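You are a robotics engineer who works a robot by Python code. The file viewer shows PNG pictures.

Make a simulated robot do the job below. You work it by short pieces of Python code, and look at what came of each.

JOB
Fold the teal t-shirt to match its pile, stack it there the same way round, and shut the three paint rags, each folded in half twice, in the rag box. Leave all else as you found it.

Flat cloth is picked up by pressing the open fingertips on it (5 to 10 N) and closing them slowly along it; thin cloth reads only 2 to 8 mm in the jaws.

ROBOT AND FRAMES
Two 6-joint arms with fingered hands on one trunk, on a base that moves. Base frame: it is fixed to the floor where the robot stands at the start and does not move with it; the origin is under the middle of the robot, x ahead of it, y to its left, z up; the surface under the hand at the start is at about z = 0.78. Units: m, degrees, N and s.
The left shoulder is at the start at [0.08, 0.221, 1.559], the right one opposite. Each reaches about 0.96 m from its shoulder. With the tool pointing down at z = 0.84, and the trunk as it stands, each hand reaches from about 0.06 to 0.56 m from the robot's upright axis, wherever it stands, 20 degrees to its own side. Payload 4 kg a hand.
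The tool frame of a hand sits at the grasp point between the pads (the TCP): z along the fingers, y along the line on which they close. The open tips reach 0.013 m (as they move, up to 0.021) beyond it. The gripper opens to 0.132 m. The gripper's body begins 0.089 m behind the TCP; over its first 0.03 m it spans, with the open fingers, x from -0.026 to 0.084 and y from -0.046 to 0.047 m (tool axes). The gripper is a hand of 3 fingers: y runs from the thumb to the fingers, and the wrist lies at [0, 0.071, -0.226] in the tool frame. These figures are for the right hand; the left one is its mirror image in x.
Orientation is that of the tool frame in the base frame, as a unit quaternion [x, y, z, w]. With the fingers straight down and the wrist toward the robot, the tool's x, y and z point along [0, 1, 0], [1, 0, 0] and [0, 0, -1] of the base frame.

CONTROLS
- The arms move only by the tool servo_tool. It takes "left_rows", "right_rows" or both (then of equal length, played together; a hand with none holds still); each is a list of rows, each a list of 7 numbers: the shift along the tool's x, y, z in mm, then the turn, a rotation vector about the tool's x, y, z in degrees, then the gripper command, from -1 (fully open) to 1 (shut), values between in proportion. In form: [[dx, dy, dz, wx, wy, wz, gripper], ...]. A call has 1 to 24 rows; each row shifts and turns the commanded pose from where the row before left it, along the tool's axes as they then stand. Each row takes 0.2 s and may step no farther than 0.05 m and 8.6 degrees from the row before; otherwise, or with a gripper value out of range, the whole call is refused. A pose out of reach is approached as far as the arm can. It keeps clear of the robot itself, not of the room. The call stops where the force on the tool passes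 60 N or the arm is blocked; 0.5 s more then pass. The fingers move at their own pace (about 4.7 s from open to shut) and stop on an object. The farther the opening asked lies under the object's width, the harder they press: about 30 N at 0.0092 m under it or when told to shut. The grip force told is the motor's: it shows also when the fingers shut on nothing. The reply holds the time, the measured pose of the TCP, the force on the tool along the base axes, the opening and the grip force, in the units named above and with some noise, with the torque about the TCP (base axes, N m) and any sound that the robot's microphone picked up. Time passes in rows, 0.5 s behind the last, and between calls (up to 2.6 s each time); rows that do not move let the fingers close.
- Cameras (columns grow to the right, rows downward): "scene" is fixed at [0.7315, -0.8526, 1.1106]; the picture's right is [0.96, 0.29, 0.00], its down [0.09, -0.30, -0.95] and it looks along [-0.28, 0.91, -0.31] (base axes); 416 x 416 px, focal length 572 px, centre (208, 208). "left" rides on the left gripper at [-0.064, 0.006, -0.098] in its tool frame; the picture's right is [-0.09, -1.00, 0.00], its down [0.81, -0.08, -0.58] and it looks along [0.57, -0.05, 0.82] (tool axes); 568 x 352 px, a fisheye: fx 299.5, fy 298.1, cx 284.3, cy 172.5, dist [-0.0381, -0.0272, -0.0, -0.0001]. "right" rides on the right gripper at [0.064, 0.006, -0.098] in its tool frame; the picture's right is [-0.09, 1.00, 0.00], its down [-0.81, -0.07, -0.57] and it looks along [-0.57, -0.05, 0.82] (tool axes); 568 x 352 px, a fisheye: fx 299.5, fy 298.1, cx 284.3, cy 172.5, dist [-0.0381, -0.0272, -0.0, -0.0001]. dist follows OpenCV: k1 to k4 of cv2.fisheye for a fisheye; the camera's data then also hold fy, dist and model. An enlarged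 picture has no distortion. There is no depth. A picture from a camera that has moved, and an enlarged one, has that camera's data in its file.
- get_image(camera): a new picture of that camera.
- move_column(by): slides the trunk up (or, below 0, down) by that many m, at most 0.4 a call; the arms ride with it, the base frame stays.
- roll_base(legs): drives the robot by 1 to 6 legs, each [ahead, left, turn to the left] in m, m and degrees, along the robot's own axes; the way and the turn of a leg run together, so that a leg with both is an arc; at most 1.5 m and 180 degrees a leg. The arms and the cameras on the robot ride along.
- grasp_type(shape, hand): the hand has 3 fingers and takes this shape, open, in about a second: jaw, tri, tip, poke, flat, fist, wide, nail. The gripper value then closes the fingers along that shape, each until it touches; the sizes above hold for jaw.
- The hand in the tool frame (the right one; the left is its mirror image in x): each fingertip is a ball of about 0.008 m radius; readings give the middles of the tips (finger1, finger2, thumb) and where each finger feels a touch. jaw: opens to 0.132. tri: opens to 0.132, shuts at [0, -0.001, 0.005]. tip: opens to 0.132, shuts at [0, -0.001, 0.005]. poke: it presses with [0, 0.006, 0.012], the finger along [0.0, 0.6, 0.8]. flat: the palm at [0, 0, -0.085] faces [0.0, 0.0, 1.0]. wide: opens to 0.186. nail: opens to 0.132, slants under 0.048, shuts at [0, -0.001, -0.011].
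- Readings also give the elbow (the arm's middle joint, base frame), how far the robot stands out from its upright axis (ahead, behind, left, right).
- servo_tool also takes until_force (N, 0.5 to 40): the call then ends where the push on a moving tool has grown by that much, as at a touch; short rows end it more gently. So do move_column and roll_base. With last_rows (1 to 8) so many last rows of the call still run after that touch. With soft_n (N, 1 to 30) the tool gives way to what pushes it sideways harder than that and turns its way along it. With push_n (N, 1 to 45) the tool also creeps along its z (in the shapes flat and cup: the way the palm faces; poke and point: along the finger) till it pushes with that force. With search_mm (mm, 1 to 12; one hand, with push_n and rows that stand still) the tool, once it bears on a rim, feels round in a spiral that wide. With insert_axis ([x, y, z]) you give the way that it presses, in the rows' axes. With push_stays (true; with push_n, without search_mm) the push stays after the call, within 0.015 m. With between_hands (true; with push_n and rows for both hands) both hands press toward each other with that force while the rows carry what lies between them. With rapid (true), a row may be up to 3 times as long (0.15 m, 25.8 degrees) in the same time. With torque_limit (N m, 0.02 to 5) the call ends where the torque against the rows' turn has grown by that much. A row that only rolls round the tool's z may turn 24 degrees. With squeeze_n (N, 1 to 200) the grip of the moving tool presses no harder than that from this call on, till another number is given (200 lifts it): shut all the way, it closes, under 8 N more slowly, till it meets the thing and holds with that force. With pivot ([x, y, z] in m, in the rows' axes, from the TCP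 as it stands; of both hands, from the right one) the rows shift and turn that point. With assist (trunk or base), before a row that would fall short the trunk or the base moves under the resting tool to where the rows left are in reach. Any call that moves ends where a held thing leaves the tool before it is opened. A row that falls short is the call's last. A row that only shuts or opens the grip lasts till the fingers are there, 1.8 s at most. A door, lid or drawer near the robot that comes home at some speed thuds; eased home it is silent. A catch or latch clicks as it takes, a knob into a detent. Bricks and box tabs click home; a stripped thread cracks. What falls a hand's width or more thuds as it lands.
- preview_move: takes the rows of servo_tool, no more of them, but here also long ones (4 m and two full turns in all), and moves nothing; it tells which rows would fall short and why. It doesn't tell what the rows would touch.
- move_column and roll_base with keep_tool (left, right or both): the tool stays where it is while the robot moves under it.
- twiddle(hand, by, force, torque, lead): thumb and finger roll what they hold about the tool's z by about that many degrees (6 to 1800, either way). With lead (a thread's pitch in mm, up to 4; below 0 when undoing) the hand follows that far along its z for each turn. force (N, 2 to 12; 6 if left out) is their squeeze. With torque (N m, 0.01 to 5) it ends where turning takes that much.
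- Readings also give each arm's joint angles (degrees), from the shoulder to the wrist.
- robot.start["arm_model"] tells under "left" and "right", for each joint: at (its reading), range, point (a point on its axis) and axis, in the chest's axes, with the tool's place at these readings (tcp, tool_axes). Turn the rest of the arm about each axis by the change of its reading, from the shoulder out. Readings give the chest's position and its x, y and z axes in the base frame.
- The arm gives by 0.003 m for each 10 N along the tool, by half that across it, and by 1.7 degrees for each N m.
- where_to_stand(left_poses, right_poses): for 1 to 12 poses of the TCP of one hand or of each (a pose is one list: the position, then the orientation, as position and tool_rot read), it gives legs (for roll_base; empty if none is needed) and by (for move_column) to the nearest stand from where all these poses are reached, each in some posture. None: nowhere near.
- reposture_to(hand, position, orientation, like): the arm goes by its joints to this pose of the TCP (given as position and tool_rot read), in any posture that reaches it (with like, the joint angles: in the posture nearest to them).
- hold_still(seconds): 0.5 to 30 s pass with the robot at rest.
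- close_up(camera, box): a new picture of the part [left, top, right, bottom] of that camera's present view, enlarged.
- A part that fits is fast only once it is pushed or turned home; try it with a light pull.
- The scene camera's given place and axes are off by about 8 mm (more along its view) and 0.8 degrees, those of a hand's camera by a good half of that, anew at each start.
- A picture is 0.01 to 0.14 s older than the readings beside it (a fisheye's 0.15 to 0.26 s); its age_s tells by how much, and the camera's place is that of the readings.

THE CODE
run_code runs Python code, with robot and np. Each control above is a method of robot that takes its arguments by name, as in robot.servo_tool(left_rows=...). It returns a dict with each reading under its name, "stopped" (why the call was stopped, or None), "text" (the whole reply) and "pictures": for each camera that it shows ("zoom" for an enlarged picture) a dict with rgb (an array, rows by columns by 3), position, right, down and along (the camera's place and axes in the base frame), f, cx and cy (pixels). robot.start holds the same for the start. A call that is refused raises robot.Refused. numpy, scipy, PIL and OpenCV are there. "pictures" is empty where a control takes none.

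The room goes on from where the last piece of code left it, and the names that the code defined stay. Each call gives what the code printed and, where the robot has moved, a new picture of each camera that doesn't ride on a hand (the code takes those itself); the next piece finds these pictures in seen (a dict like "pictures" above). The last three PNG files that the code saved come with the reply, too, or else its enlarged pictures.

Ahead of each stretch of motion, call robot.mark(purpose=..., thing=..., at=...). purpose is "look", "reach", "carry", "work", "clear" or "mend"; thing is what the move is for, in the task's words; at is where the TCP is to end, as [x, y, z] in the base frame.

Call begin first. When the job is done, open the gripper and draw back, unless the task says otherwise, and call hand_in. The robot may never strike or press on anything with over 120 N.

Request:
begin()

```text
The code runs in /workdir/runs/start0.
time: 0.0
left_position: [0.5623, 0.0713, 0.9227]
left_tool_rot: [0.707, 0.707, -0.001, -0.001]
left_wrist_force: [0.0, 0.0, 0.0]
left_moment: [0.0, 0.0, 0.0]
left_finger_gap: 0.1318
left_finger_force: 0.0
left_shape: jaw
left_fingertips: [[-0.0122, 0.0748, 0.0048], [0.0119, 0.0744, 0.0056], [0.0002, -0.0746, 0.0036]]
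left_joint angles: [-15.1, 35.8, 0.0, 38.8, 10.5, -113.2, 15.8]
left_elbow: [0.322, 0.156, 1.277]
right_position: [0.4399, -0.426, 0.8785]
right_tool_rot: [0.707, 0.707, 0.0, 0.0]
right_wrist_force: [0.0, 0.0, 0.0]
right_moment: [0.0, 0.0, 0.0]
right_finger_gap: 0.1318
right_finger_force: 0.0
right_shape: jaw
right_fingertips: [[0.0121, 0.0736, 0.0045], [-0.0119, 0.0744, 0.0045], [-0.0001, -0.0751, 0.0034]]
right_joint angles: [25.5, 17.1, 0.0, 61.3, -17.7, -114.3, -27.6]
right_elbow: [0.212, -0.284, 1.212]
trunk travel left (down, up): [-0.812, 0.028]
robot x, y, heading: [0.0018, -0.004, 0.1]
stands out: [0.7, 0.29, 0.31, 0.48]
chest position: [0.0045, -0.0014, 1.5592]
chest axes: [[1.0, 0.0, -0.0029], [0.0, 1.0, 0.0009], [0.0029, -0.0009, 1.0]]
at 0 s; pictures: scene
```

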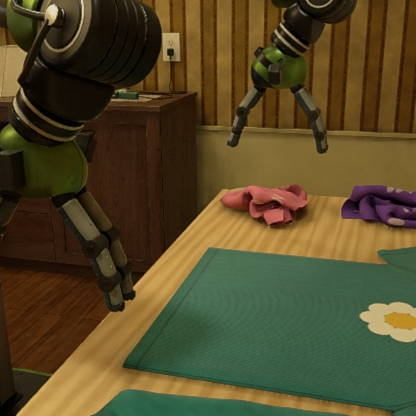

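```python
from PIL import Image
import json
print({k:(v if k not in ('pictures','text') else '...') for k,v in robot.start.items()})
def save(p,name,s=2):
    im=Image.fromarray(p['rgb']); im=im.resize((im.width*s,im.height*s),Image.LANCZOS); im.save(name)
L=robot.get_image(camera='left'); R=robot.get_image(camera='right')
print(L['text'])
for k,r in (('left',L),('right',R)):
    p=r['pictures'][k]; print({a:b for a,b in p.items() if a!='rgb'}); save(p,k+'.png')
save(robot.start['pictures']['scene'],'scene.png')
```

```text
{'stopped': None, 'text': '...', 'time': 0.0, 'left_position': [0.5623, 0.0713, 0.9227], 'left_tool_rot': [0.707, 0.707, -0.001, -0.001], 'left_wrist_force': [0.0, 0.0, 0.0], 'left_moment': [0.0, 0.0, 0.0], 'left_finger_gap': 0.1318, 'left_finger_force': 0.0, 'left_shape': 'jaw', 'left_fingertips': [[-0.0122, 0.0748, 0.0048], [0.0119, 0.0744, 0.0056], [0.0002, -0.0746, 0.0036]], 'left_joint angles': [-15.1, 35.8, 0.0, 38.8, 10.5, -113.2, 15.8], 'left_elbow': [0.322, 0.156, 1.277], 'right_position': [0.4399, -0.426, 0.8785], 'right_tool_rot': [0.707, 0.707, 0.0, 0.0], 'right_wrist_force': [0.0, 0.0, 0.0], 'right_moment': [0.0, 0.0, 0.0], 'right_finger_gap': 0.1318, 'right_finger_force': 0.0, 'right_shape': 'jaw', 'right_fingertips': [[0.0121, 0.0736, 0.0045], [-0.0119, 0.0744, 0.0045], [-0.0001, -0.0751, 0.0034]], 'right_joint angles': [25.5, 17.1, 0.0, 61.3, -17.7, -114.3, -27.6], 'right_elbow': [0.212, -0.284, 1.212], 'trunk travel left (down, up)': [-0.812, 0.028], 'robot x, y, heading': [0.0018, -0.004, 0.1], 'stands out': [0.7, 0.29, 0.31, 0.48], 'chest position': [0.0045, -0.0014, 1.5592], 'chest axes': [[1.0, 0.0, -0.0029], [0.0, 1.0, 0.0009], [0.0029, -0.0009, 1.0]], 'pictures': '...', 'arm_model': {'left': {'at': [-15.12, 35.81, 0.0, 38.78, 10.47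, -113.18, 15.83], 'range': [[-107.0, 107.0], [-66.0, 124.0], [0.0, 0.0], [2.0, 147.0], [-164.0, 164.0], [-115.0, 115.0], [-172.0, 172.0]], 'point': [[0.0752, 0.2224, 0.1038], [0.0755, 0.2223, 0.0002], [0.1393, 0.205, -0.0909], [0.3179, 0.1567, -0.281], [0.4102, 0.1318, -0.3464], [0.6268, 0.0732, -0.4075], [0.582, 0.0732, -0.4613]], 'axis': [[-0.0029, 0.0009, 1.0], [-0.2609, -0.9654, 0.0001], [0.0, 0.0, 0.0], [-0.2609, -0.9654, 0.0001], [-0.9314, 0.2518, 0.2628], [-0.2104, -0.9617, 0.1755], [0.6396, 0.0004, 0.7687]], 'slides': [False, False, False, False, False, False, False], 'tcp': [0.557, 0.073, -0.6334], 'tool_axes': [[0.0008, 1.0, -0.0011], [1.0, -0.0008, 0.0041], [0.0041, -0.0011, -1.0]]}, 'right': {'at': [25.53, 17.1, 0.0, 61.28, -17.69, -114.32, -27.62], 'range': [[-107.0, 107.0], [-66.0, 124.0], [0.0, 0.0], [2.0, 147.0], [-164.0, 164.0], [-115.0, 115.0], [-172.0, 172.0]], 'point': [[0.0752, -0.2193, 0.1042], [0.0755, -0.2194, 0.0006], [0.1057, -0.2338, -0.1069], [0.2088, -0.2829, -0.3463], [0.2988, -0.3258, -0.4052], [0.5044, -0.4241, -0.4513], [0.4597, -0.4242, -0.5052]], 'axis': [[0.0029, -0.0009, -1.0], [-0.431, -0.9023, -0.0004], [0.0, 0.0, 0.0], [-0.431, -0.9023, -0.0004], [0.8844, -0.4224, -0.1985], [-0.3562, -0.8858, 0.2975], [-0.6389, -0.0014, -0.7693]], 'slides': [False, False, False, False, False, False, False], 'tcp': [0.4349, -0.4244, -0.6773], 'tool_axes': [[-0.0005, 1.0, -0.0014], [1.0, 0.0005, 0.0051], [0.0051, -0.0014, -1.0]]}}}
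taken
{'position': array([0.5688, 0.0079, 1.0204]), 'right': array([-9.959e-01, -9.130e-02,  4.000e-04]), 'down': array([-0.0744,  0.8138,  0.5763]), 'along': array([-0.053 ,  0.574 , -0.8172]), 'f': 299.5, 'cx': 284.3, 'cy': 172.5, 'fy': 298.1, 'dist': array([-0.0381, -0.0272, -0.    , -0.0001]), 'model': 'fisheye', 'age_s': 0.178}
{'position': array([ 0.4464, -0.3617,  0.9779]), 'right': array([ 0.9957, -0.0927, -0.    ]), 'down': array([-0.0759, -0.8154,  0.574 ]), 'along': array([-0.0533, -0.5715, -0.8189]), 'f': 299.5, 'cx': 284.3, 'cy': 172.5, 'fy': 298.1, 'dist': array([-0.0381, -0.0272, -0.    , -0.0001]), 'model': 'fisheye', 'age_s': 0.205}
at 0 s; pictures: left.png, right.png, scene.png
```

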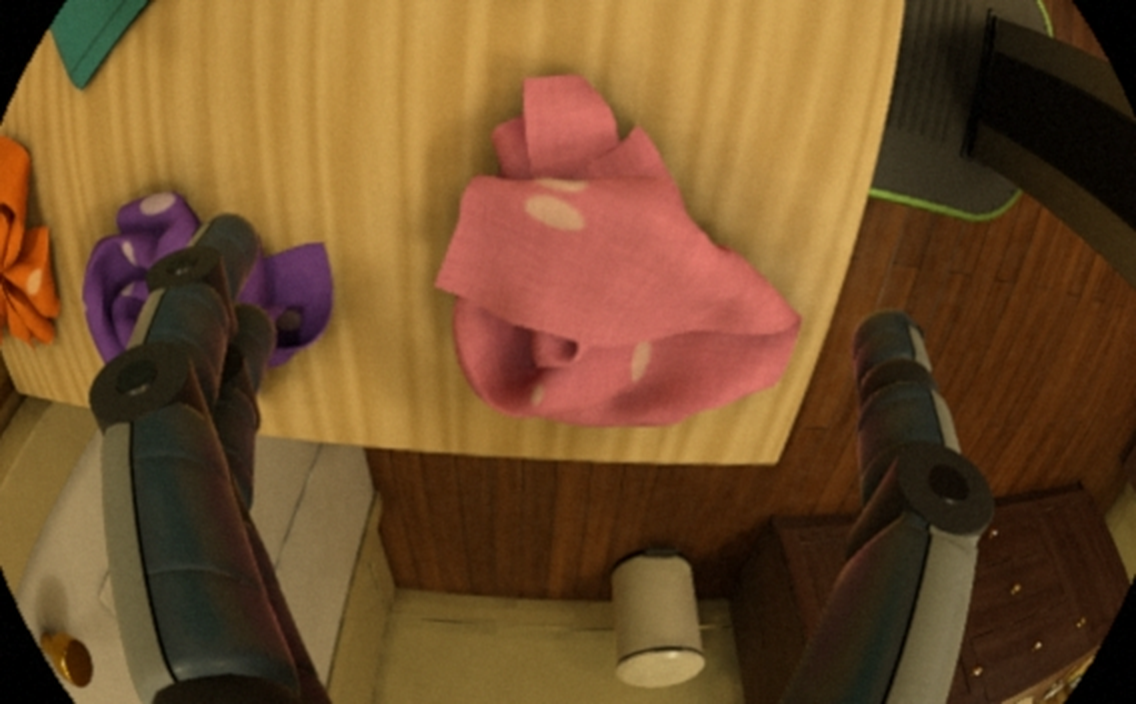

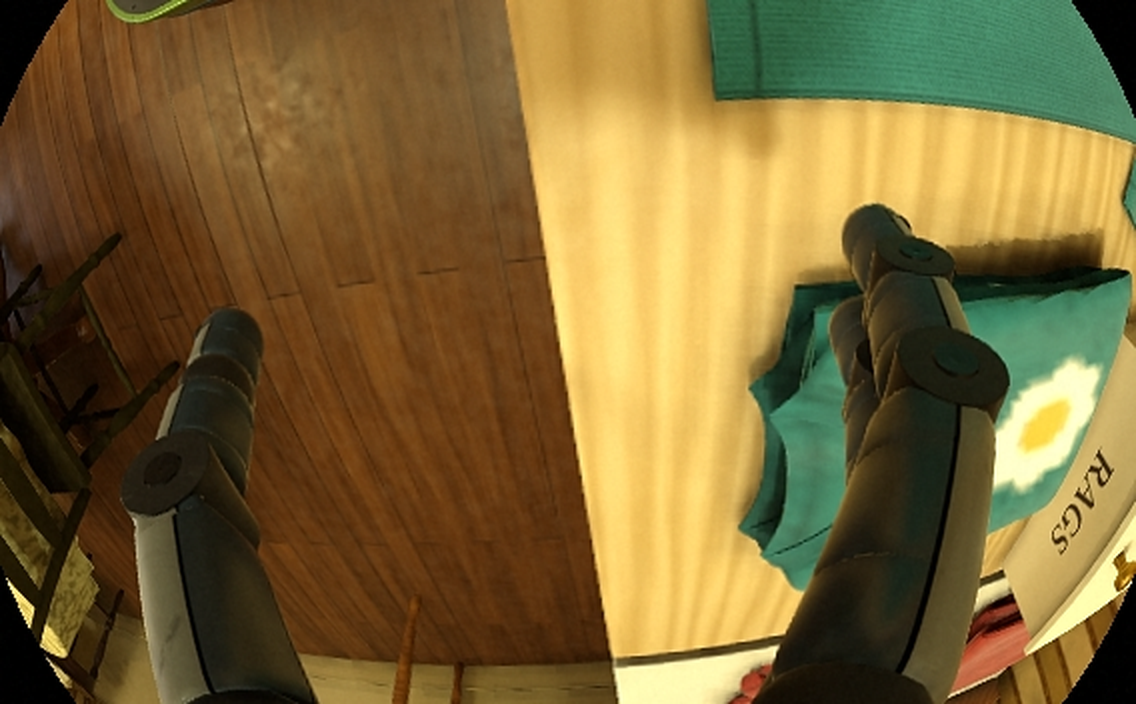

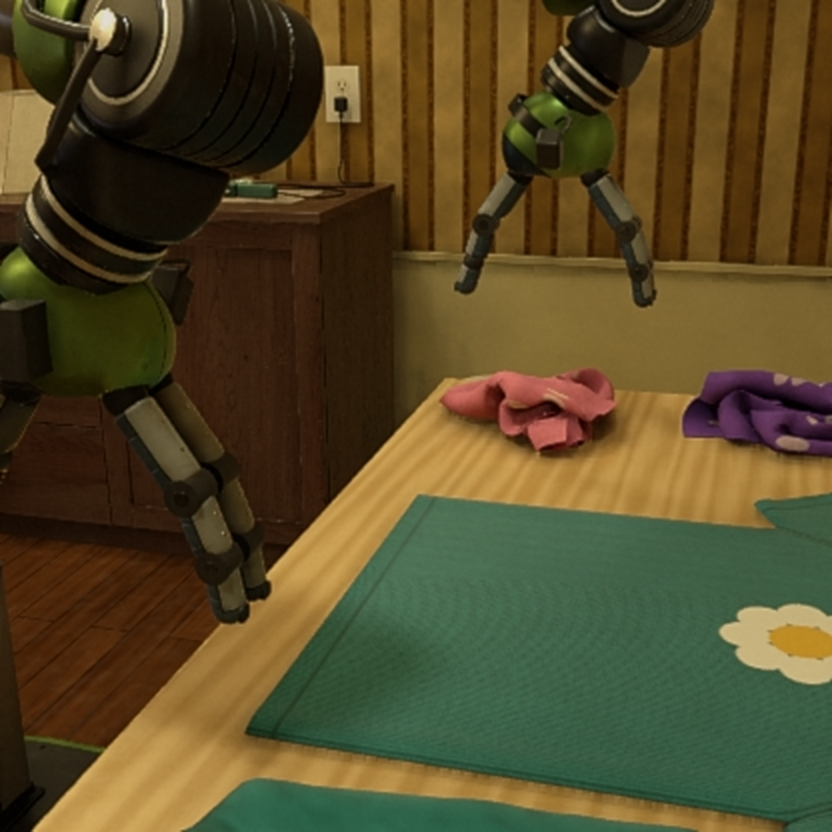

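```python
import cv2
from scipy.spatial.transform import Rotation as Rot
from PIL import ImageDraw
def proj(p,P):
    P=np.asarray(P,float); d=P-np.array(p['position'])
    x=d@np.array(p['right']); y=d@np.array(p['down']); z=d@np.array(p['along'])
    if p.get('model')=='fisheye':
        r=np.hypot(x,y)+1e-12; th=np.arctan2(r,z); k=p['dist']
        td=th*(1+k[0]*th**2+k[1]*th**4+k[2]*th**6+k[3]*th**8)
        u=p['f']*td*x/r+p['cx']; v=p.get('fy',p['f'])*td*y/r+p['cy']
        bad=th>1.25
    else:
        u=p['f']*x/z+p['cx']; v=p.get('fy',p['f'])*y/z+p['cy']; bad=z<=0
    u=np.where(bad,-1e4,u); v=np.where(bad,-1e4,v)
    return np.stack([u,v],-1)
def ray(p,u,v):
    a=(u-p['cx'])/p['f']; b=(v-p['cy'])/p.get('fy',p['f'])
    if p.get('model')=='fisheye':
        td=np.hypot(a,b)+1e-12; k=p['dist']; th=td
        for i in range(30):
            f=th*(1+k[0]*th**2+k[1]*th**4+k[2]*th**6+k[3]*th**8)-td
            df=1+3*k[0]*th**2+5*k[1]*th**4+7*k[2]*th**6+9*k[3]*th**8
            th-=f/df
        d=np.array([np.sin(th)*a/td,np.sin(th)*b/td,np.cos(th)])
    else: d=np.array([a,b,1.])
    w=d[0]*np.array(p['right'])+d[1]*np.array(p['down'])+d[2]*np.array(p['along'])
    return w/np.linalg.norm(w)
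def hit(p,u,v,z=0.78):
    w=ray(p,u,v); o=np.array(p['position']); return o+w*(z-o[2])/w[2]
def tri(obs):
    A=np.zeros((3,3)); b=np.zeros(3)
    for p,u,v in obs:
        w=ray(p,u,v); M=np.eye(3)-np.outer(w,w); A+=M; b+=M@np.array(p['position'])
    X=np.linalg.solve(A,b)
    return X,[float(np.linalg.norm(np.cross(X-np.array(p['position']),ray(p,u,v)))) for p,u,v in obs]
def ortho(p,xr,yr,z=0.78,res=0.001,grid=0.05,name=None):
    # picture: up = +x, left = +y
    xs=np.arange(xr[1],xr[0],-res); ys=np.arange(yr[1],yr[0],-res)
    X,Y=np.meshgrid(xs,ys,indexing='ij'); P=np.stack([X,Y,np.full_like(X,z)],-1)
    uv=proj(p,P).astype(np.float32)
    im=cv2.remap(np.ascontiguousarray(p['rgb']),uv[...,0],uv[...,1],cv2.INTER_CUBIC)
    if grid: im=gridit(im,xr,yr,res,grid)
    if name: Image.fromarray(im).save(name)
    return im
def gridit(im,xr,yr,res,grid):
    I=Image.fromarray(im); d=ImageDraw.Draw(I,'RGBA')
    for x in np.arange(np.ceil(xr[0]/grid-1e-6)*grid,xr[1],grid):
        r=(xr[1]-x)/res; d.line([(0,r),(I.width,r)],fill=(255,255,255,70)); d.text((2,r-11),'%.2f'%x,fill=(255,255,0,255))
    for y in np.arange(np.ceil(yr[0]/grid-1e-6)*grid,yr[1],grid):
        c=(yr[1]-y)/res; d.line([(c,0),(c,I.height)],fill=(255,255,255,70)); d.text((c+2,2),'%.2f'%y,fill=(255,255,0,255))
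    return np.array(I)
pL0=L['pictures']['left']; pR0=R['pictures']['right']; pS0=robot.start['pictures']['scene']
for n,p in (('oL',pL0),('oR',pR0),('oS',pS0)):
    ortho(p,(0.35,1.3),(-0.95,0.4),res=0.00125,name=n+'.png')
```

```text
at 0 s; pictures: oL.png, oR.png, oS.png
```

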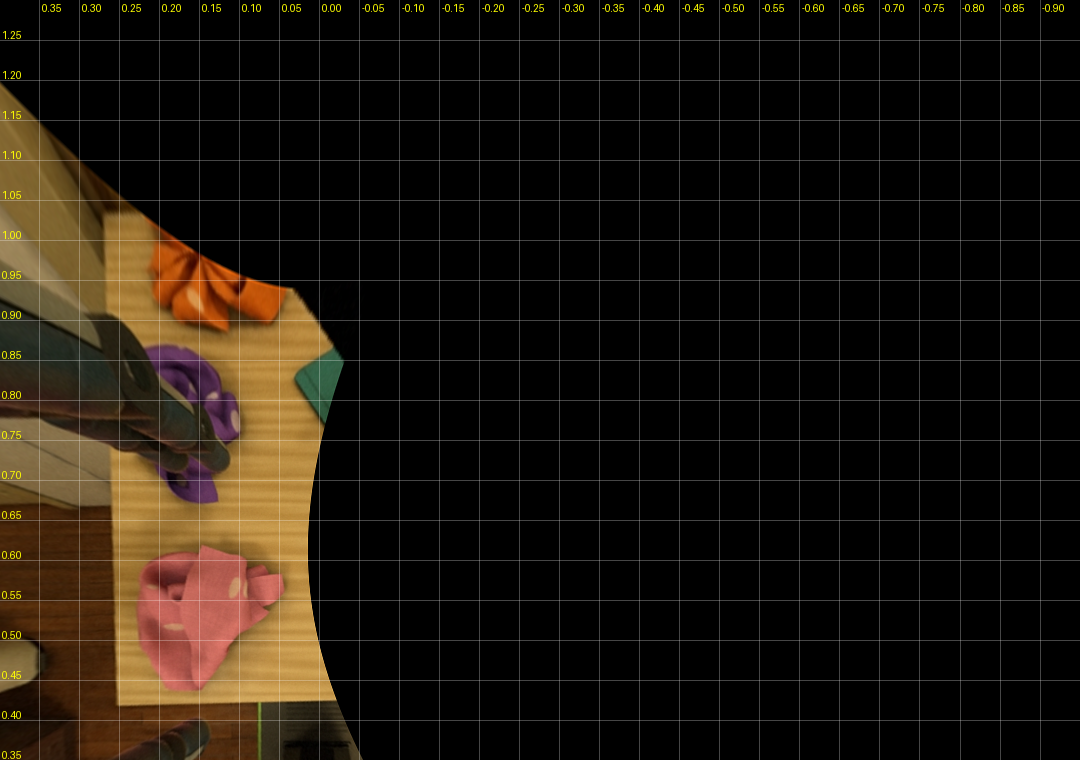

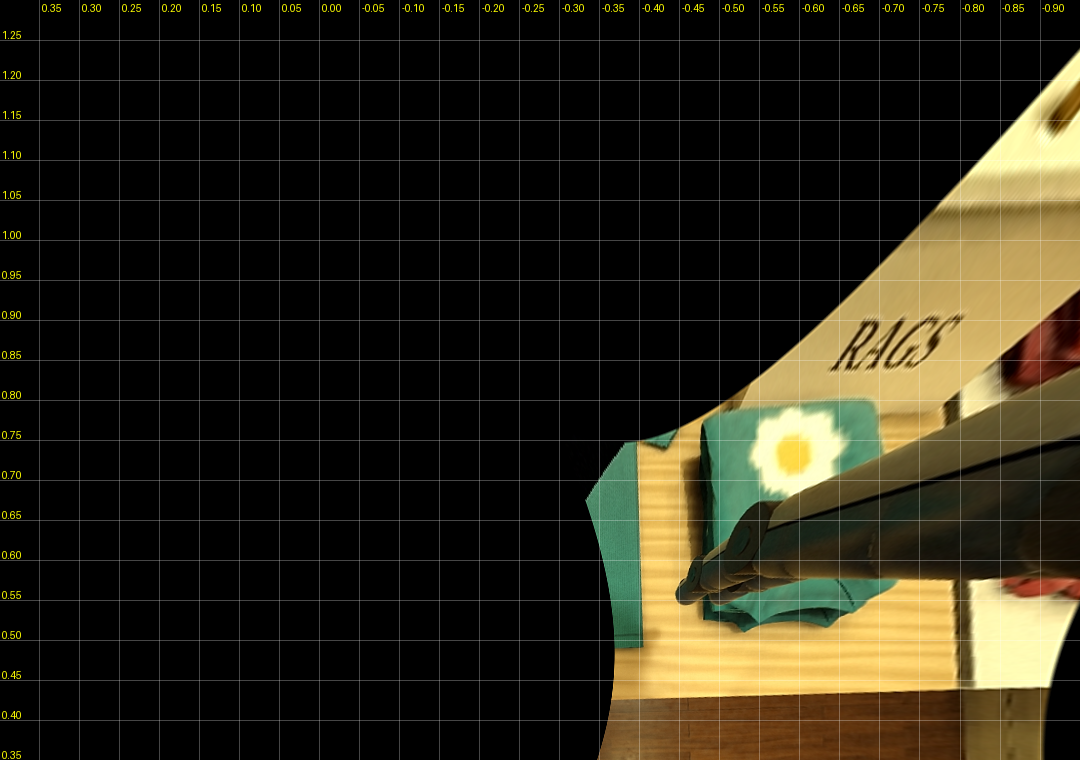

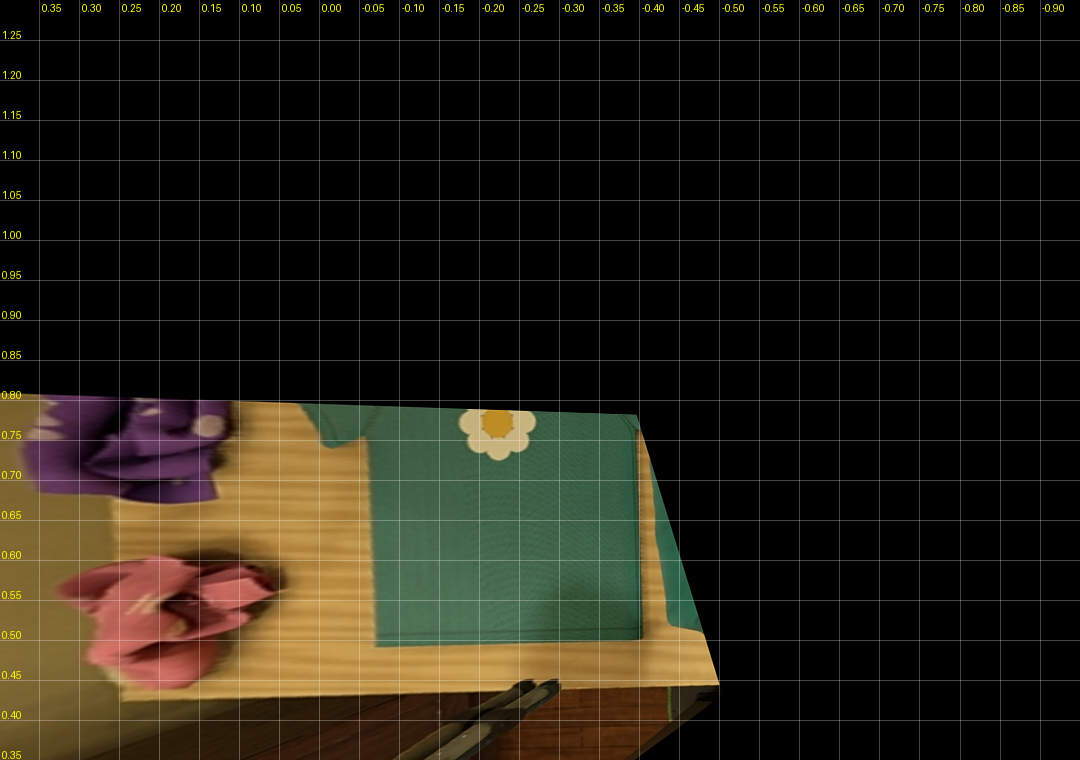

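```python
z=robot.close_up(camera='right',box=[360,110,568,352]); 
z2=robot.close_up(camera='right',box=[360,200,460,310]); 
z3=robot.close_up(camera='left',box=[200,20,420,230]); 
print(z['text'], z['pictures']['zoom']['rgb'].shape)
```

```text
0.75 times; it has an f, cx and cy of its own (568, 568, 3)
at 0 s; pictures: 004_zoom.png, 005_zoom.png, 006_zoom.png
```

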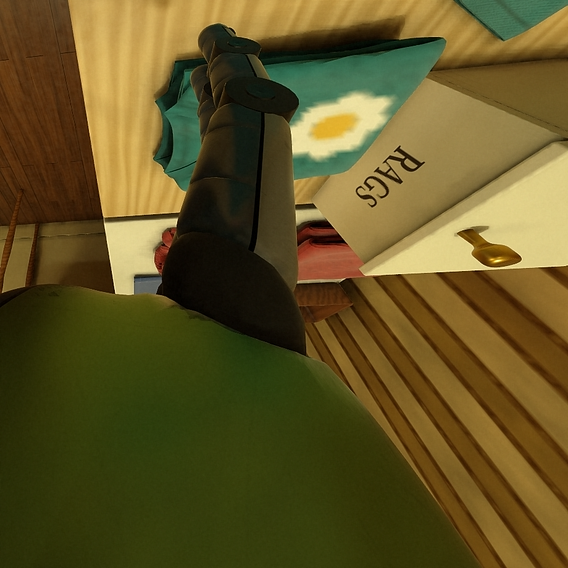

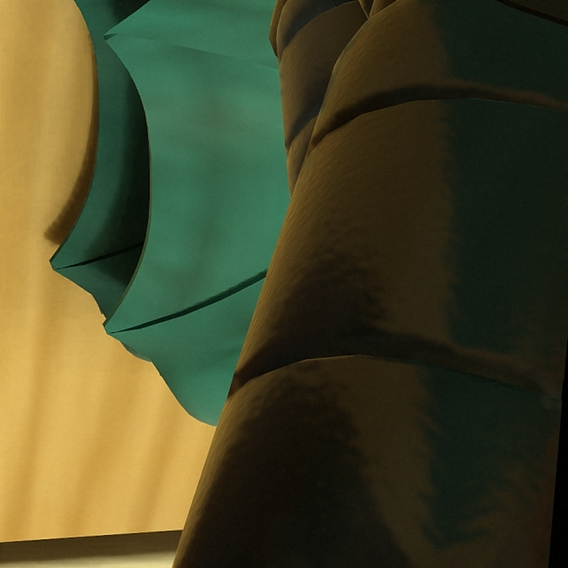

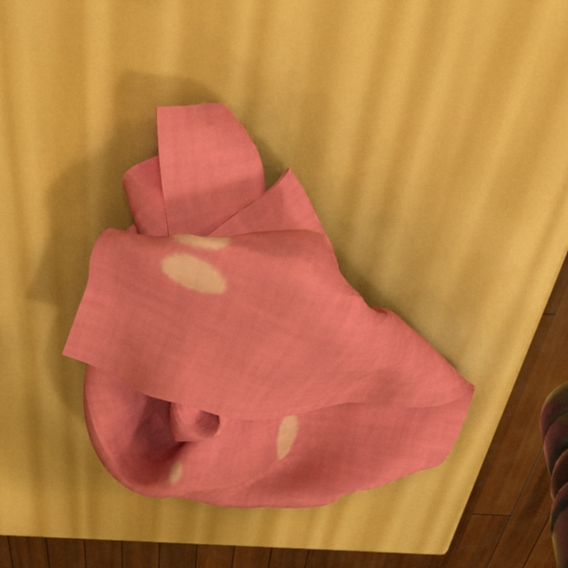

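```python
import time, os
print(os.cpu_count())
AM=robot.start['arm_model']
def fk(hand,q,full=False):
    m=AM[hand]; Rm=np.eye(3); t=np.zeros(3); pts=[]
    for i in range(7):
        a=np.array(m['axis'][i]); p=np.array(m['point'][i]); pts.append(Rm@p+t)
        if np.linalg.norm(a)<0.5: continue
        a=a/np.linalg.norm(a); Ri=Rot.from_rotvec(a*np.radians(q[i]-m['at'][i])).as_matrix()
        t=Rm@(p-Ri@p)+t; Rm=Rm@Ri
    T=np.array(m['tool_axes']).T
    if full: return Rm@np.array(m['tcp'])+t, Rm@T, np.array(pts)
    return Rm@np.array(m['tcp'])+t, Rm@T
for h in ('left','right'):
    P,Rm,pts=fk(h,AM[h]['at'],True); print(P,np.round(Rm,2)); print(np.linalg.norm(np.diff(pts,axis=0),axis=1))
print([m for m in dir(robot) if not m.startswith('_')])
r=robot.where_to_stand(left_poses=[[0.94,-0.13,0.78,0.707,0.707,0,0],[0.5,-0.1,0.78,0.707,0.707,0,0]],right_poses=[[0.94,-0.35,0.78,0.707,0.707,0,0],[0.5,-0.35,0.78,0.707,0.707,0,0]])
print(r['text'])
```

```text
2
[ 0.557   0.073  -0.6334] [[ 0.  1.  0.]
 [ 1. -0. -0.]
 [-0.  0. -1.]]
[0.10360048 0.11255639 0.2652713  0.11582944 0.23255694 0.07001057]
[ 0.4349 -0.4244 -0.6773] [[-0.    1.    0.01]
 [ 1.    0.   -0.  ]
 [-0.    0.01 -1.  ]]
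[0.10360048 0.11258619 0.26524098 0.11579991 0.2325069  0.07002364]
['Refused', 'start']
legs: None
by: None
at 0 s; pictures: scene
```

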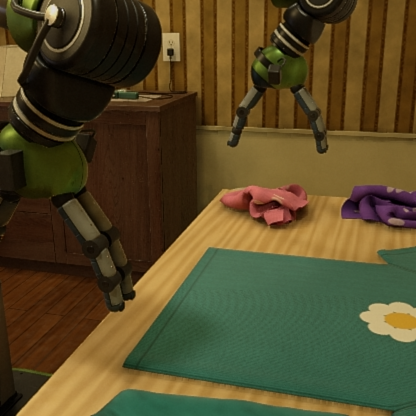

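```python
from scipy.optimize import least_squares
R0=np.array([[0,1,0],[1,0,0],[0,0,-1.]])  # columns: tool x,y,z
def Rz(a): return Rot.from_euler('z',a,degrees=True).as_matrix()
def Ry(a): return Rot.from_euler('y',a,degrees=True).as_matrix()
def Rx(a): return Rot.from_euler('x',a,degrees=True).as_matrix()
IDX=[0,1,3,4,5,6]
AX={h:[ (np.array(AM[h]['axis'][i])/max(np.linalg.norm(AM[h]['axis'][i]),1e-9)) for i in range(7)] for h in AM}
PT={h:np.array(AM[h]['point']) for h in AM}
def rod(a,t):
    K=np.array([[0,-a[2],a[1]],[a[2],0,-a[0]],[-a[1],a[0],0]]); return np.eye(3)+np.sin(t)*K+(1-np.cos(t))*K@K
def fkj(h,q):
    m=AM[h]; Rm=np.eye(3); t=np.zeros(3); ax=[]; pts=[]
    for i in IDX:
        a=AX[h][i]; p=PT[h][i]; ax.append(Rm@a); pts.append(Rm@p+t)
        Ri=rod(a,np.radians(q[i]-m['at'][i])); t=Rm@(p-Ri@p)+t; Rm=Rm@Ri
    P=Rm@np.array(m['tcp'])+t; T=Rm@np.array(m['tool_axes']).T
    ax=np.array(ax); pts=np.array(pts)
    J=np.vstack([np.cross(ax,P-pts).T,ax.T])
    return P,T,J,pts
def ik(h,P,T,q0,it=60):
    q=np.array(q0,float); rg=np.array(AM[h]['range'])
    for k in range(it):
        p,t,J,_=fkj(h,q)
        E=T@t.T; w=Rot.from_matrix(E).as_rotvec()
        e=np.r_[P-p,0.25*w]
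        if np.linalg.norm(e)<3e-4: break
        J=J.copy(); J[3:]*=0.25
        dq=J.T@np.linalg.solve(J@J.T+1e-4*np.eye(6),e)
        dq*=min(1,0.4/(np.abs(dq).max()+1e-9))
        q[IDX]+=np.degrees(dq); q=np.clip(q,rg[:,0],rg[:,1])
    return q,np.linalg.norm(e)
def margin(h,q):
    rg=np.array(AM[h]['range'])[IDX]; qq=np.array(q)[IDX]; return float(np.min(np.minimum(qq-rg[:,0],rg[:,1]-qq)))
for chestz in (1.56,1.45,1.35,1.25):
  for yaw,tilt in ((0,0),(0,20),(0,35),(90,0),(-90,0),(90,25),(-90,25),(180,0)):
    T=Ry(-tilt)@Rz(yaw)@R0
    ok=[]
    for x in np.arange(0.2,1.0,0.04):
        best=None
        for q0 in (AM['right']['at'],[0,20,0,80,0,-60,yaw if yaw<170 else 160],[0,20,0,80,0,-60,-yaw if yaw<170 else -160]):
            q,e=ik('right',np.array([x,-0.15,0.78-chestz]),T,q0)
            if e<1e-3: best=q;break
        if best is not None: ok.append(round(x,2))
    print(chestz,yaw,tilt,(min(ok),max(ok),len(ok)) if ok else None)
```

```text
1.56 0 0 (np.float64(0.2), np.float64(0.44), 7)
1.56 0 20 (np.float64(0.2), np.float64(0.52), 9)
1.56 0 35 (np.float64(0.2), np.float64(0.6), 11)
1.56 90 0 (np.float64(0.2), np.float64(0.48), 8)
1.56 -90 0 (np.float64(0.2), np.float64(0.52), 9)
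1.56 90 25 (np.float64(0.2), np.float64(0.56), 10)
1.56 -90 25 (np.float64(0.2), np.float64(0.6), 11)
1.56 180 0 (np.float64(0.2), np.float64(0.6), 11)
1.45 0 0 (np.float64(0.52), np.float64(0.56), 2)
1.45 0 20 (np.float64(0.2), np.float64(0.64), 12)
1.45 0 35 (np.float64(0.2), np.float64(0.68), 13)
1.45 90 0 (np.float64(0.2), np.float64(0.6), 11)
1.45 -90 0 (np.float64(0.2), np.float64(0.64), 12)
1.45 90 25 (np.float64(0.2), np.float64(0.68), 13)
1.45 -90 25 (np.float64(0.2), np.float64(0.72), 14)
1.45 180 0 (np.float64(0.2), np.float64(0.68), 13)
1.35 0 0 None
1.35 0 20 (np.float64(0.2), np.float64(0.72), 5)
1.35 0 35 (np.float64(0.2), np.float64(0.76), 15)
1.35 90 0 (np.float64(0.4), np.float64(0.68), 8)
1.35 -90 0 (np.float64(0.2), np.float64(0.68), 13)
1.35 90 25 (np.float64(0.28), np.float64(0.76), 13)
1.35 -90 25 (np.float64(0.2), np.float64(0.76), 15)
1.35 180 0 (np.float64(0.2), np.float64(0.76), 15)
1.25 0 0 None
1.25 0 20 (np.float64(0.76), np.float64(0.76), 1)
1.25 0 35 (np.float64(0.28), np.float64(0.8), 5)
1.25 90 0 (np.float64(0.6), np.float64(0.72), 4)
1.25 -90 0 (np.float64(0.24), np.float64(0.72), 13)
1.25 90 25 (np.float64(0.36), np.float64(0.8), 12)
1.25 -90 25 (np.float64(0.28), np.float64(0.84), 15)
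1.25 180 0 (np.float64(0.28), np.float64(0.8), 11)
at 0 s; pictures: none, as the robot has not moved
```

```python
za=robot.close_up(camera='left',box=[420,0,568,148])['pictures']['zoom']
zb=robot.close_up(camera='right',box=[0,0,200,200])['pictures']['zoom']
zc=robot.close_up(camera='scene',box=[0,250,166,416])['pictures']['zoom']
for z in (0.1,0.2,0.3):
    print(z,'base edge',hit(pL0,872/2,190/2,z),hit(pL0,980/2,217/2,z),hit(pL0,1050/2,30/2,z),'col',hit(pL0,965/2,155/2,z),hit(pL0,992/2,12/2,z))
    print('  right',hit(pR0,130/2,22/2,z),hit(pR0,200/2,3/2,z), 'scene',hit(pS0,20/2,810/2,z),hit(pS0,40/2,790/2,z),hit(pS0,100/2,748/2,z))
```

```text
0.1 base edge [0.00159075 0.26694904 0.1       ] [-0.28401561  0.26488204  0.1       ] [-0.37859767 -0.20415496  0.1       ] col [-0.19275075  0.14939315  0.1       ] [-0.19259591 -0.16044798  0.1       ]
  right [-0.32258004 -0.19969579  0.1       ] [-0.14710781 -0.23547203  0.1       ] scene [-0.18540607  0.26264576  0.1       ] [-0.18534571  0.3092917   0.1       ] [-0.15927992  0.42382922  0.1       ]
0.2 base edge [0.06321713 0.23880378 0.2       ] [-0.19135855  0.23696134  0.2       ] [-0.27566441 -0.18111552  0.2       ] col [-0.11000947  0.13402015  0.2       ] [-0.10987145 -0.14215724  0.2       ]
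  right [-0.23498692 -0.21814939  0.2       ] [-0.07950241 -0.24985043  0.2       ] scene [-0.09467719  0.15229094  0.2       ] [-0.0946228   0.19432122  0.2       ] [-0.07113625  0.29752512  0.2       ]
0.3 base edge [0.12484352 0.21065851 0.3       ] [-0.09870148  0.20904065  0.3       ] [-0.17273116 -0.15807609  0.3       ] col [-0.02726819  0.11864714  0.3       ] [-0.02714699 -0.1238665   0.3       ]
  right [-0.14739379 -0.236603    0.3       ] [-0.01189701 -0.26422883  0.3       ] scene [-0.00394831  0.04193613  0.3       ] [-0.00389989  0.07935073  0.3       ] [0.01700742 0.17122103 0.3       ]
at 0 s; pictures: 009_zoom.png, 010_zoom.png, 011_zoom.png
```

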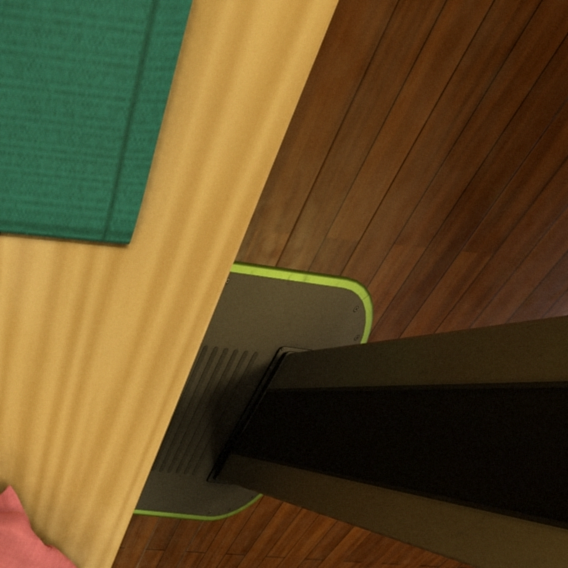

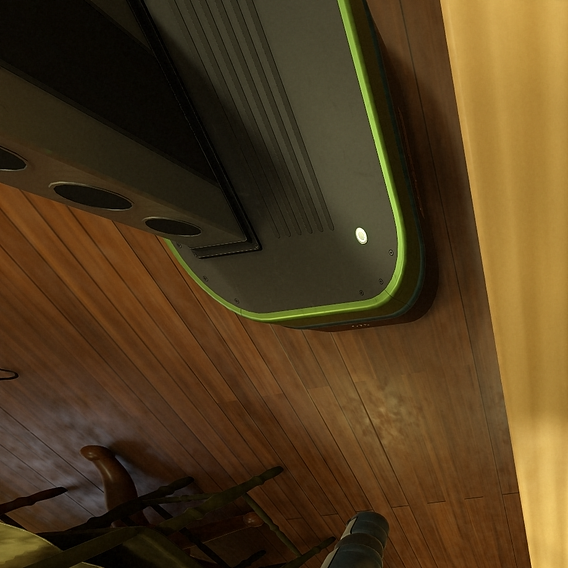

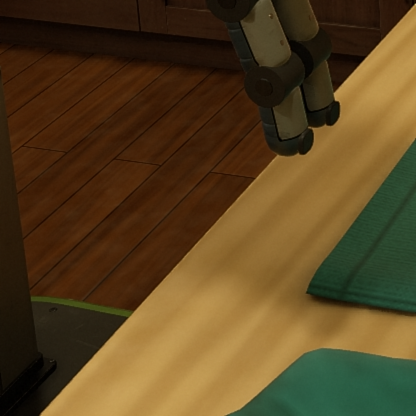

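```python
for uv in ((400,260),(345,20),(380,300),(260,320),(436,280),(165,240)):
    print(uv,hit(zb,*uv,0.2).round(3),hit(zb,*uv,0.05).round(3))
zz={}
for cam in ('left','right'):
    for nm,box in (('a',[0,0,200,200]),('b',[184,0,384,200]),('c',[368,0,568,200]),('d',[0,152,200,352]),('e',[368,152,568,352])):
        zz[cam+nm]=robot.close_up(camera=cam,box=box)['pictures']['zoom']
def mosaic(ps,xr,yr,z=0.78,res=0.001,grid=0.05,name=None):
    xs=np.arange(xr[1],xr[0],-res); ys=np.arange(yr[1],yr[0],-res)
    X,Y=np.meshgrid(xs,ys,indexing='ij'); P=np.stack([X,Y,np.full_like(X,z)],-1)
    out=np.zeros(X.shape+(3,),np.uint8); best=np.full(X.shape,-1e9)
    for p in ps:
        uv=proj(p,P).astype(np.float32); H,W=p['rgb'].shape[:2]
        im=cv2.remap(np.ascontiguousarray(p['rgb']),uv[...,0],uv[...,1],cv2.INTER_CUBIC)
        m=np.minimum(np.minimum(uv[...,0],W-1-uv[...,0]),np.minimum(uv[...,1],H-1-uv[...,1]))
        sel=(m>0)&(m>best); out[sel]=im[sel]; best[sel]=m[sel]
    if grid: out=gridit(out,xr,yr,res,grid)
    if name: Image.fromarray(out).save(name)
    return out
mosaic([zz[k] for k in zz if k.startswith('left')],(0.35,1.3),(-0.95,0.4),res=0.00125,name='mL.png')
mosaic([zz[k] for k in zz if k.startswith('right')],(0.35,1.3),(-1.3,0.05),res=0.00125,name='mR.png');
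```

```text
(400, 260) [ 0.183 -0.165  0.2  ] [ 0.132 -0.127  0.05 ]
(345, 20) [0.199 0.096 0.2  ] [0.151 0.185 0.05 ]
(380, 300) [ 0.111 -0.223  0.2  ] [ 0.046 -0.197  0.05 ]
(260, 320) [-0.194 -0.231  0.2  ] [-0.317 -0.206  0.05 ]
(436, 280) [ 0.251 -0.203  0.2  ] [ 0.214 -0.172  0.05 ]
(165, 240) [-0.301 -0.091  0.2  ] [-0.445 -0.038  0.05 ]
at 0 s; pictures: mL.png, mR.png
```

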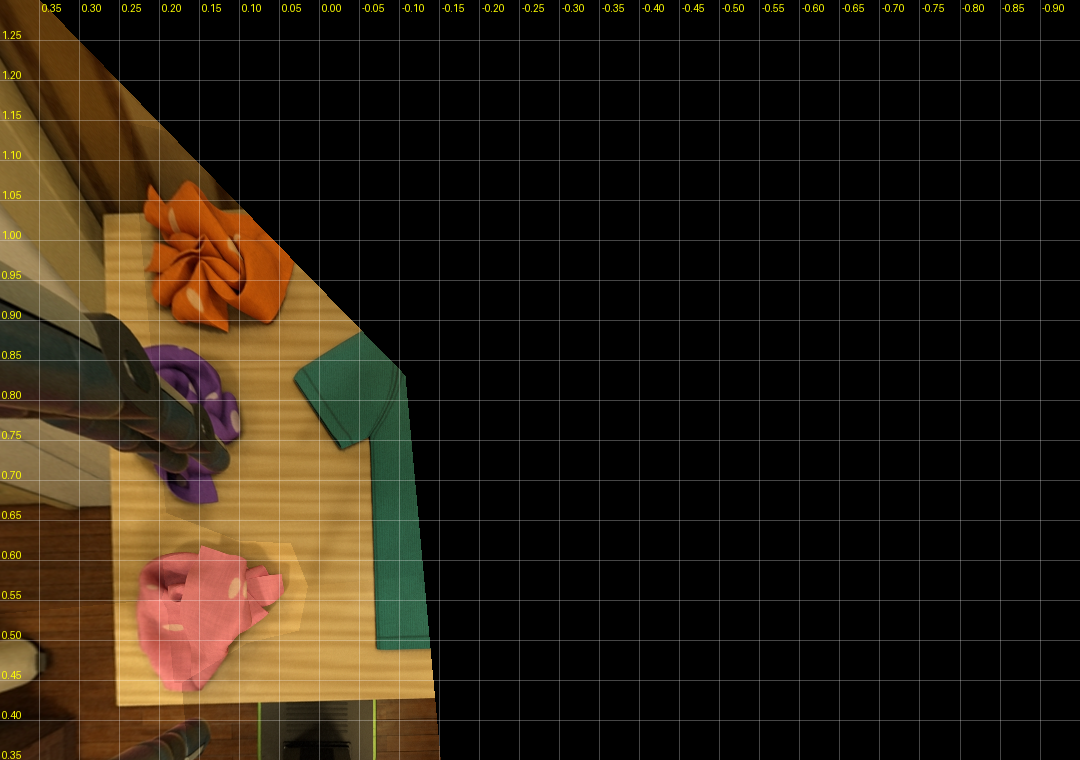

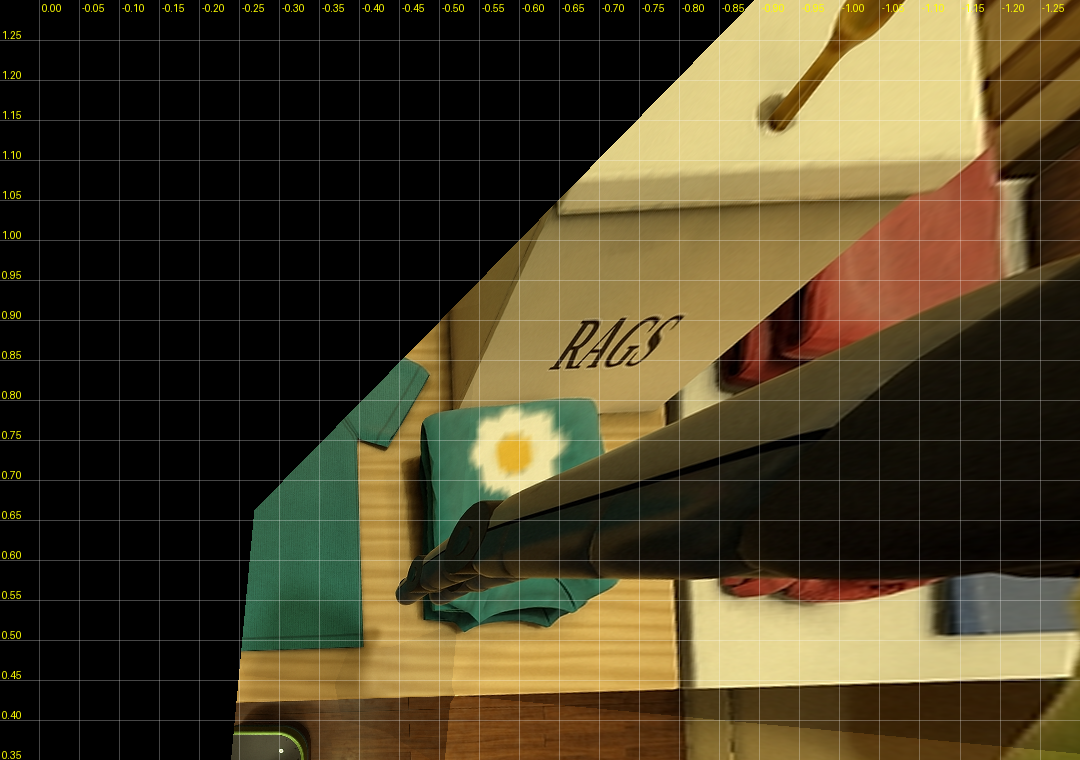

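```python
def tochest(P,T,base,cz):
    Rb=Rz(base[2]); return Rb.T@(np.array(P)-np.array([base[0],base[1],cz])), Rb.T@T
def seeds(h):
    return [[a,20,0,70,b,c,d] for a in (0,) for b,c in ((0,-70),(60,-60),(-60,-60),(120,60),(-120,60)) for d in (-100,0,100)]
def ikall(h,P,T):
    out=[]
    for s in seeds(h):
        q,e=ik(h,P,T,s,40)
        if e<1e-3 and not any(np.abs(q-o).max()<3 for o in out): out.append(q)
    return out
def track(h,poses,base,cz,q0=None):
    P,T=tochest(*poses[0],base,cz)
    res=[]
    for q in (ikall(h,P,T) if q0 is None else [q0]):
        qs=[]; ok=True
        for (P1,T1) in poses:
            P1,T1=tochest(P1,T1,base,cz); q,e=ik(h,P1,T1,q,40)
            if e>1e-3: ok=False;break
            qs.append(q)
        res.append((ok,len(qs),min([margin(h,x) for x in qs]) if qs else -1,qs))
    res.sort(key=lambda r:(-r[0],-r[1],-r[2]))
    return res[0] if res else (False,0,-1,[])
def lin(wps,n=4):
    out=[np.array(wps[0],float)]
    for a,b in zip(wps[:-1],wps[1:]):
        for k in range(1,n+1): out.append(np.array(a)+(np.array(b)-np.array(a))*k/n)
    return out
t0=time.time()
for bx in (0.17,0.28):
 for cz in (1.45,1.35):
  for h in ('left','right'):
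    for x in (0.51,0.89):
        s=''
        for yaw in (90,-90):
          for tilt in (0,20):
            T=Ry(-tilt)@Rz(yaw)@R0
            poses=[(p,T) for p in lin([[x,-0.13,0.785],[x,-0.05,1.12],[x,-0.37,0.8]])]
            r=track(h,poses,(bx,-0.23,0),cz); s+=' | y%d t%d: %s %d m%.0f'%(yaw,tilt,'OK' if r[0] else '--',r[1],r[2])
        print(bx,cz,h,x,s)
print(time.time()-t0)
```

```text
0.17 1.45 left 0.51  | y90 t0: -- 3 m9 | y90 t20: -- 3 m11 | y-90 t0: -- 1 m6 | y-90 t20: -- 2 m7
0.17 1.45 left 0.89  | y90 t0: -- 0 m-1 | y90 t20: -- 0 m-1 | y-90 t0: -- 0 m-1 | y-90 t20: -- 0 m-1
0.17 1.45 right 0.51  | y90 t0: -- 1 m1 | y90 t20: -- 1 m4 | y-90 t0: OK 9 m11 | y-90 t20: OK 9 m16
0.17 1.45 right 0.89  | y90 t0: -- 0 m-1 | y90 t20: -- 0 m-1 | y-90 t0: -- 0 m-1 | y-90 t20: -- 0 m-1
0.17 1.35 left 0.51  | y90 t0: -- 2 m9 | y90 t20: -- 2 m9 | y-90 t0: -- 0 m-1 | y-90 t20: -- 1 m2
0.17 1.35 left 0.89  | y90 t0: -- 0 m-1 | y90 t20: OK 9 m5 | y-90 t0: -- 0 m-1 | y-90 t20: -- 8 m2
0.17 1.35 right 0.51  | y90 t0: -- 0 m-1 | y90 t20: -- 0 m-1 | y-90 t0: -- 4 m7 | y-90 t20: OK 9 m3
0.17 1.35 right 0.89  | y90 t0: -- 0 m-1 | y90 t20: -- 0 m-1 | y-90 t0: -- 0 m-1 | y-90 t20: OK 9 m27
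0.28 1.45 left 0.51  | y90 t0: -- 3 m6 | y90 t20: -- 3 m3 | y-90 t0: -- 1 m0 | y-90 t20: -- 1 m3
0.28 1.45 left 0.89  | y90 t0: -- 4 m4 | y90 t20: OK 9 m5 | y-90 t0: -- 3 m5 | y-90 t20: -- 8 m0
0.28 1.45 right 0.51  | y90 t0: -- 0 m-1 | y90 t20: -- 0 m-1 | y-90 t0: OK 9 m7 | y-90 t20: OK 9 m9
0.28 1.45 right 0.89  | y90 t0: -- 0 m-1 | y90 t20: -- 0 m-1 | y-90 t0: -- 0 m-1 | y-90 t20: OK 9 m30
0.28 1.35 left 0.51  | y90 t0: -- 2 m4 | y90 t20: -- 2 m1 | y-90 t0: -- 0 m-1 | y-90 t20: -- 0 m-1
0.28 1.35 left 0.89  | y90 t0: -- 3 m4 | y90 t20: -- 4 m5 | y-90 t0: -- 2 m2 | y-90 t20: -- 3 m5
0.28 1.35 right 0.51  | y90 t0: -- 0 m-1 | y90 t20: -- 0 m-1 | y-90 t0: -- 4 m6 | y-90 t20: -- 4 m10
0.28 1.35 right 0.89  | y90 t0: -- 0 m-1 | y90 t20: -- 2 m8 | y-90 t0: OK 9 m13 | y-90 t20: OK 9 m19
5.2977776527404785
at 0 s; pictures: none, as the robot has not moved
```

```python
from scipy.spatial.transform import Slerp
ST=dict(robot.start); GR={'left':-1.,'right':-1.}
def upd(r):
    for k,v in r.items():
        if k not in ('pictures','text'): ST[k]=v
    return r
def pose(h): return np.array(ST[h+'_position'],float), Rot.from_quat(ST[h+'_tool_rot']).as_matrix()
def G(gap): return float(np.clip(1-2*gap/0.132,-1,1))
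def ori(yaw,tilt=0,roll=0):
    # tilt>0: fingers lean forward (+x); roll>0: fingers lean to the left (+y)
    return Rx(roll)@Ry(-tilt)@Rz(yaw)@R0
def brief(r,hs=('left','right')):
    s='t=%.1f stopped=%s'%(r.get('time',-1),r.get('stopped'))
    for h in hs:
        s+='\n  %s p=%s F=%s gap=%s gf=%s q=%s'%(h,ST[h+'_position'],ST[h+'_wrist_force'],ST[h+'_finger_gap'],ST[h+'_finger_force'],ST[h+'_joint angles'])
    print(s)
def torows(P0,T0,poses,gs):
    rows=[]; P,T=P0,T0
    for (P1,T1),g in zip(poses,gs):
        d=T.T@(P1-P)*1000; w=np.degrees(Rot.from_matrix(T.T@T1).as_rotvec())
        rows.append([float(v) for v in np.r_[d,w,g]]); P,T=P1,T1
    return rows
def dense(start,wps,N=200,smooth=0.0):
    # start, wps: (P,T); returns a function of s in [0,len(wps)]
    Ps=np.array([start[0]]+[np.array(w[0],float) for w in wps]); Ts=Rot.from_matrix([start[1]]+[w[1] for w in wps])
    sl=Slerp(np.arange(len(Ps)),Ts); n=len(wps)
    def f(s):
        s=float(np.clip(s,0,n)); P=np.array([np.interp(s,np.arange(n+1),Ps[:,k]) for k in range(3)])
        if smooth>0 and n>1:
            k=int(round(s))
            if 0<k<n and abs(s-k)<smooth:
                u=(s-k+smooth)/(2*smooth); A=Ps[k]+(Ps[k-1]-Ps[k])*smooth; B=Ps[k]+(Ps[k+1]-Ps[k])*smooth
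                P=(1-u)**2*A+2*u*(1-u)*Ps[k]+u*u*B
        return P,sl(s).as_matrix()
    return f,n
def plan(left=None,right=None,step=0.04,ang=7.5,smooth=0.3,ease=True,starts=None,nmin=1):
    W={h:w for h,w in (('left',left),('right',right)) if w}
    F={h:dense((starts or {}).get(h) or pose(h),w,smooth=smooth) for h,w in W.items()}
    n=list(F.values())[0][1]; ss=np.linspace(0,n,60*n+1); cost=np.zeros(len(ss)-1)
    for h in F:
        ps=[F[h][0](s) for s in ss]
        d=np.array([np.linalg.norm(b[0]-a[0]) for a,b in zip(ps[:-1],ps[1:])])/step
        w=np.array([np.degrees(np.linalg.norm(Rot.from_matrix(a[1].T@b[1]).as_rotvec())) for a,b in zip(ps[:-1],ps[1:])])/ang
        cost=np.maximum(cost,np.maximum(d,w))
    C=np.r_[0,np.cumsum(cost+1e-9)]; N=max(nmin,int(np.ceil(C[-1]+(1 if ease and C[-1]>2 else 0))))
    wts=np.ones(N)
    if ease and N>2: wts[0]=wts[-1]=0.5
    cs=np.cumsum(wts)/wts.sum()*C[-1]; sv=np.interp(cs,C,ss)
    return {h:[F[h][0](s) for s in sv] for h in F},sv
def run(PL,gl=None,gr=None,quiet=False,**kw):
    rows={}
    for h,g in (('left',gl),('right',gr)):
        if h in PL:
            N=len(PL[h]); g=GR[h] if g is None else g
            gs=[g]*N if np.isscalar(g) else list(g)
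            rows[h]=torows(*pose(h),PL[h],gs)
    N=len(list(rows.values())[0]); nch=int(np.ceil(N/24)); sz=int(np.ceil(N/nch))
    for i in range(0,N,sz):
        r=upd(robot.servo_tool(**{h+'_rows':rows[h][i:i+sz] for h in rows},**kw))
        for h in rows: GR[h]=rows[h][i:i+sz][-1][6]
        if r['stopped']: break
    if not quiet: brief(r,list(rows))
    return r
def prev(PL):
    rows={h+'_rows':torows(*pose(h),PL[h],[GR[h]]*len(PL[h]))[:24] for h in PL}
    print(robot.preview_move(**rows)['text'])
def chestT(): return np.array(ST['chest position']), np.array(ST['chest axes']).T
def check(PL,verbose=True):
    cp,cR=chestT(); out={}
    for h in PL:
        q=np.array(ST[h+'_joint angles']); ms=[]; bad=[]; qs=[]
        for i,(P,T) in enumerate(PL[h]):
            q,e=ik(h,cR.T@(P-cp),cR.T@T,q); ms.append(margin(h,q)); qs.append(q)
            if e>1e-3: bad.append((i,round(e,3)))
        out[h]=qs
        if verbose: print(h,'rows',len(qs),'min margin %.0f'%min(ms),'bad',bad,'end q',np.round(q))
    return out
PL,sv=plan(left=[([0.56,0.10,1.06],ori(90,30))],right=[([0.33,-0.33,1.06],ori(-90,30))])
check(PL); prev(PL)
```

```text
left rows 14 min margin 0 bad [(2, np.float64(0.001))] end q [ -8.  -1.   0. 109.  37. -76.  88.]
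right rows 14 min margin 0 bad [(0, np.float64(0.006)), (1, np.float64(0.031)), (2, np.float64(0.053)), (3, np.float64(0.071)), (4, np.float64(0.085)), (5, np.float64(0.093)), (6, np.float64(0.096)), (7, np.float64(0.094)), (8, np.float64(0.086)), (9, np.float64(0.074)), (10, np.float64(0.059)), (11, np.float64(0.04)), (12, np.float64(0.02)), (13, np.float64(0.009))] end q [  53.  -23.    0.  129.   51. -115.   46.]
right hand would fall short: row 1, 2, 3, 4, 5, 6, 7, 8, 9, 10, 11, 12, 13, 14 (row 1: joint 5 at its end (1 is at the shoulder); short by 0.005 m and 2.0 degrees; the last pose is in reach with the trunk moved by -0.55 m; with assist the robot looks for a place from which the rows are in reach)
left fingertips at the last pose, as now bent (base frame): [[0.571, 0.175, 1.063], [0.55, 0.175, 1.051], [0.56, 0.026, 1.058]]
right fingertips at the last pose, as now bent (base frame): [[0.342, -0.403, 1.063], [0.321, -0.403, 1.051], [0.331, -0.254, 1.058]]
at 0 s; pictures: scene
```

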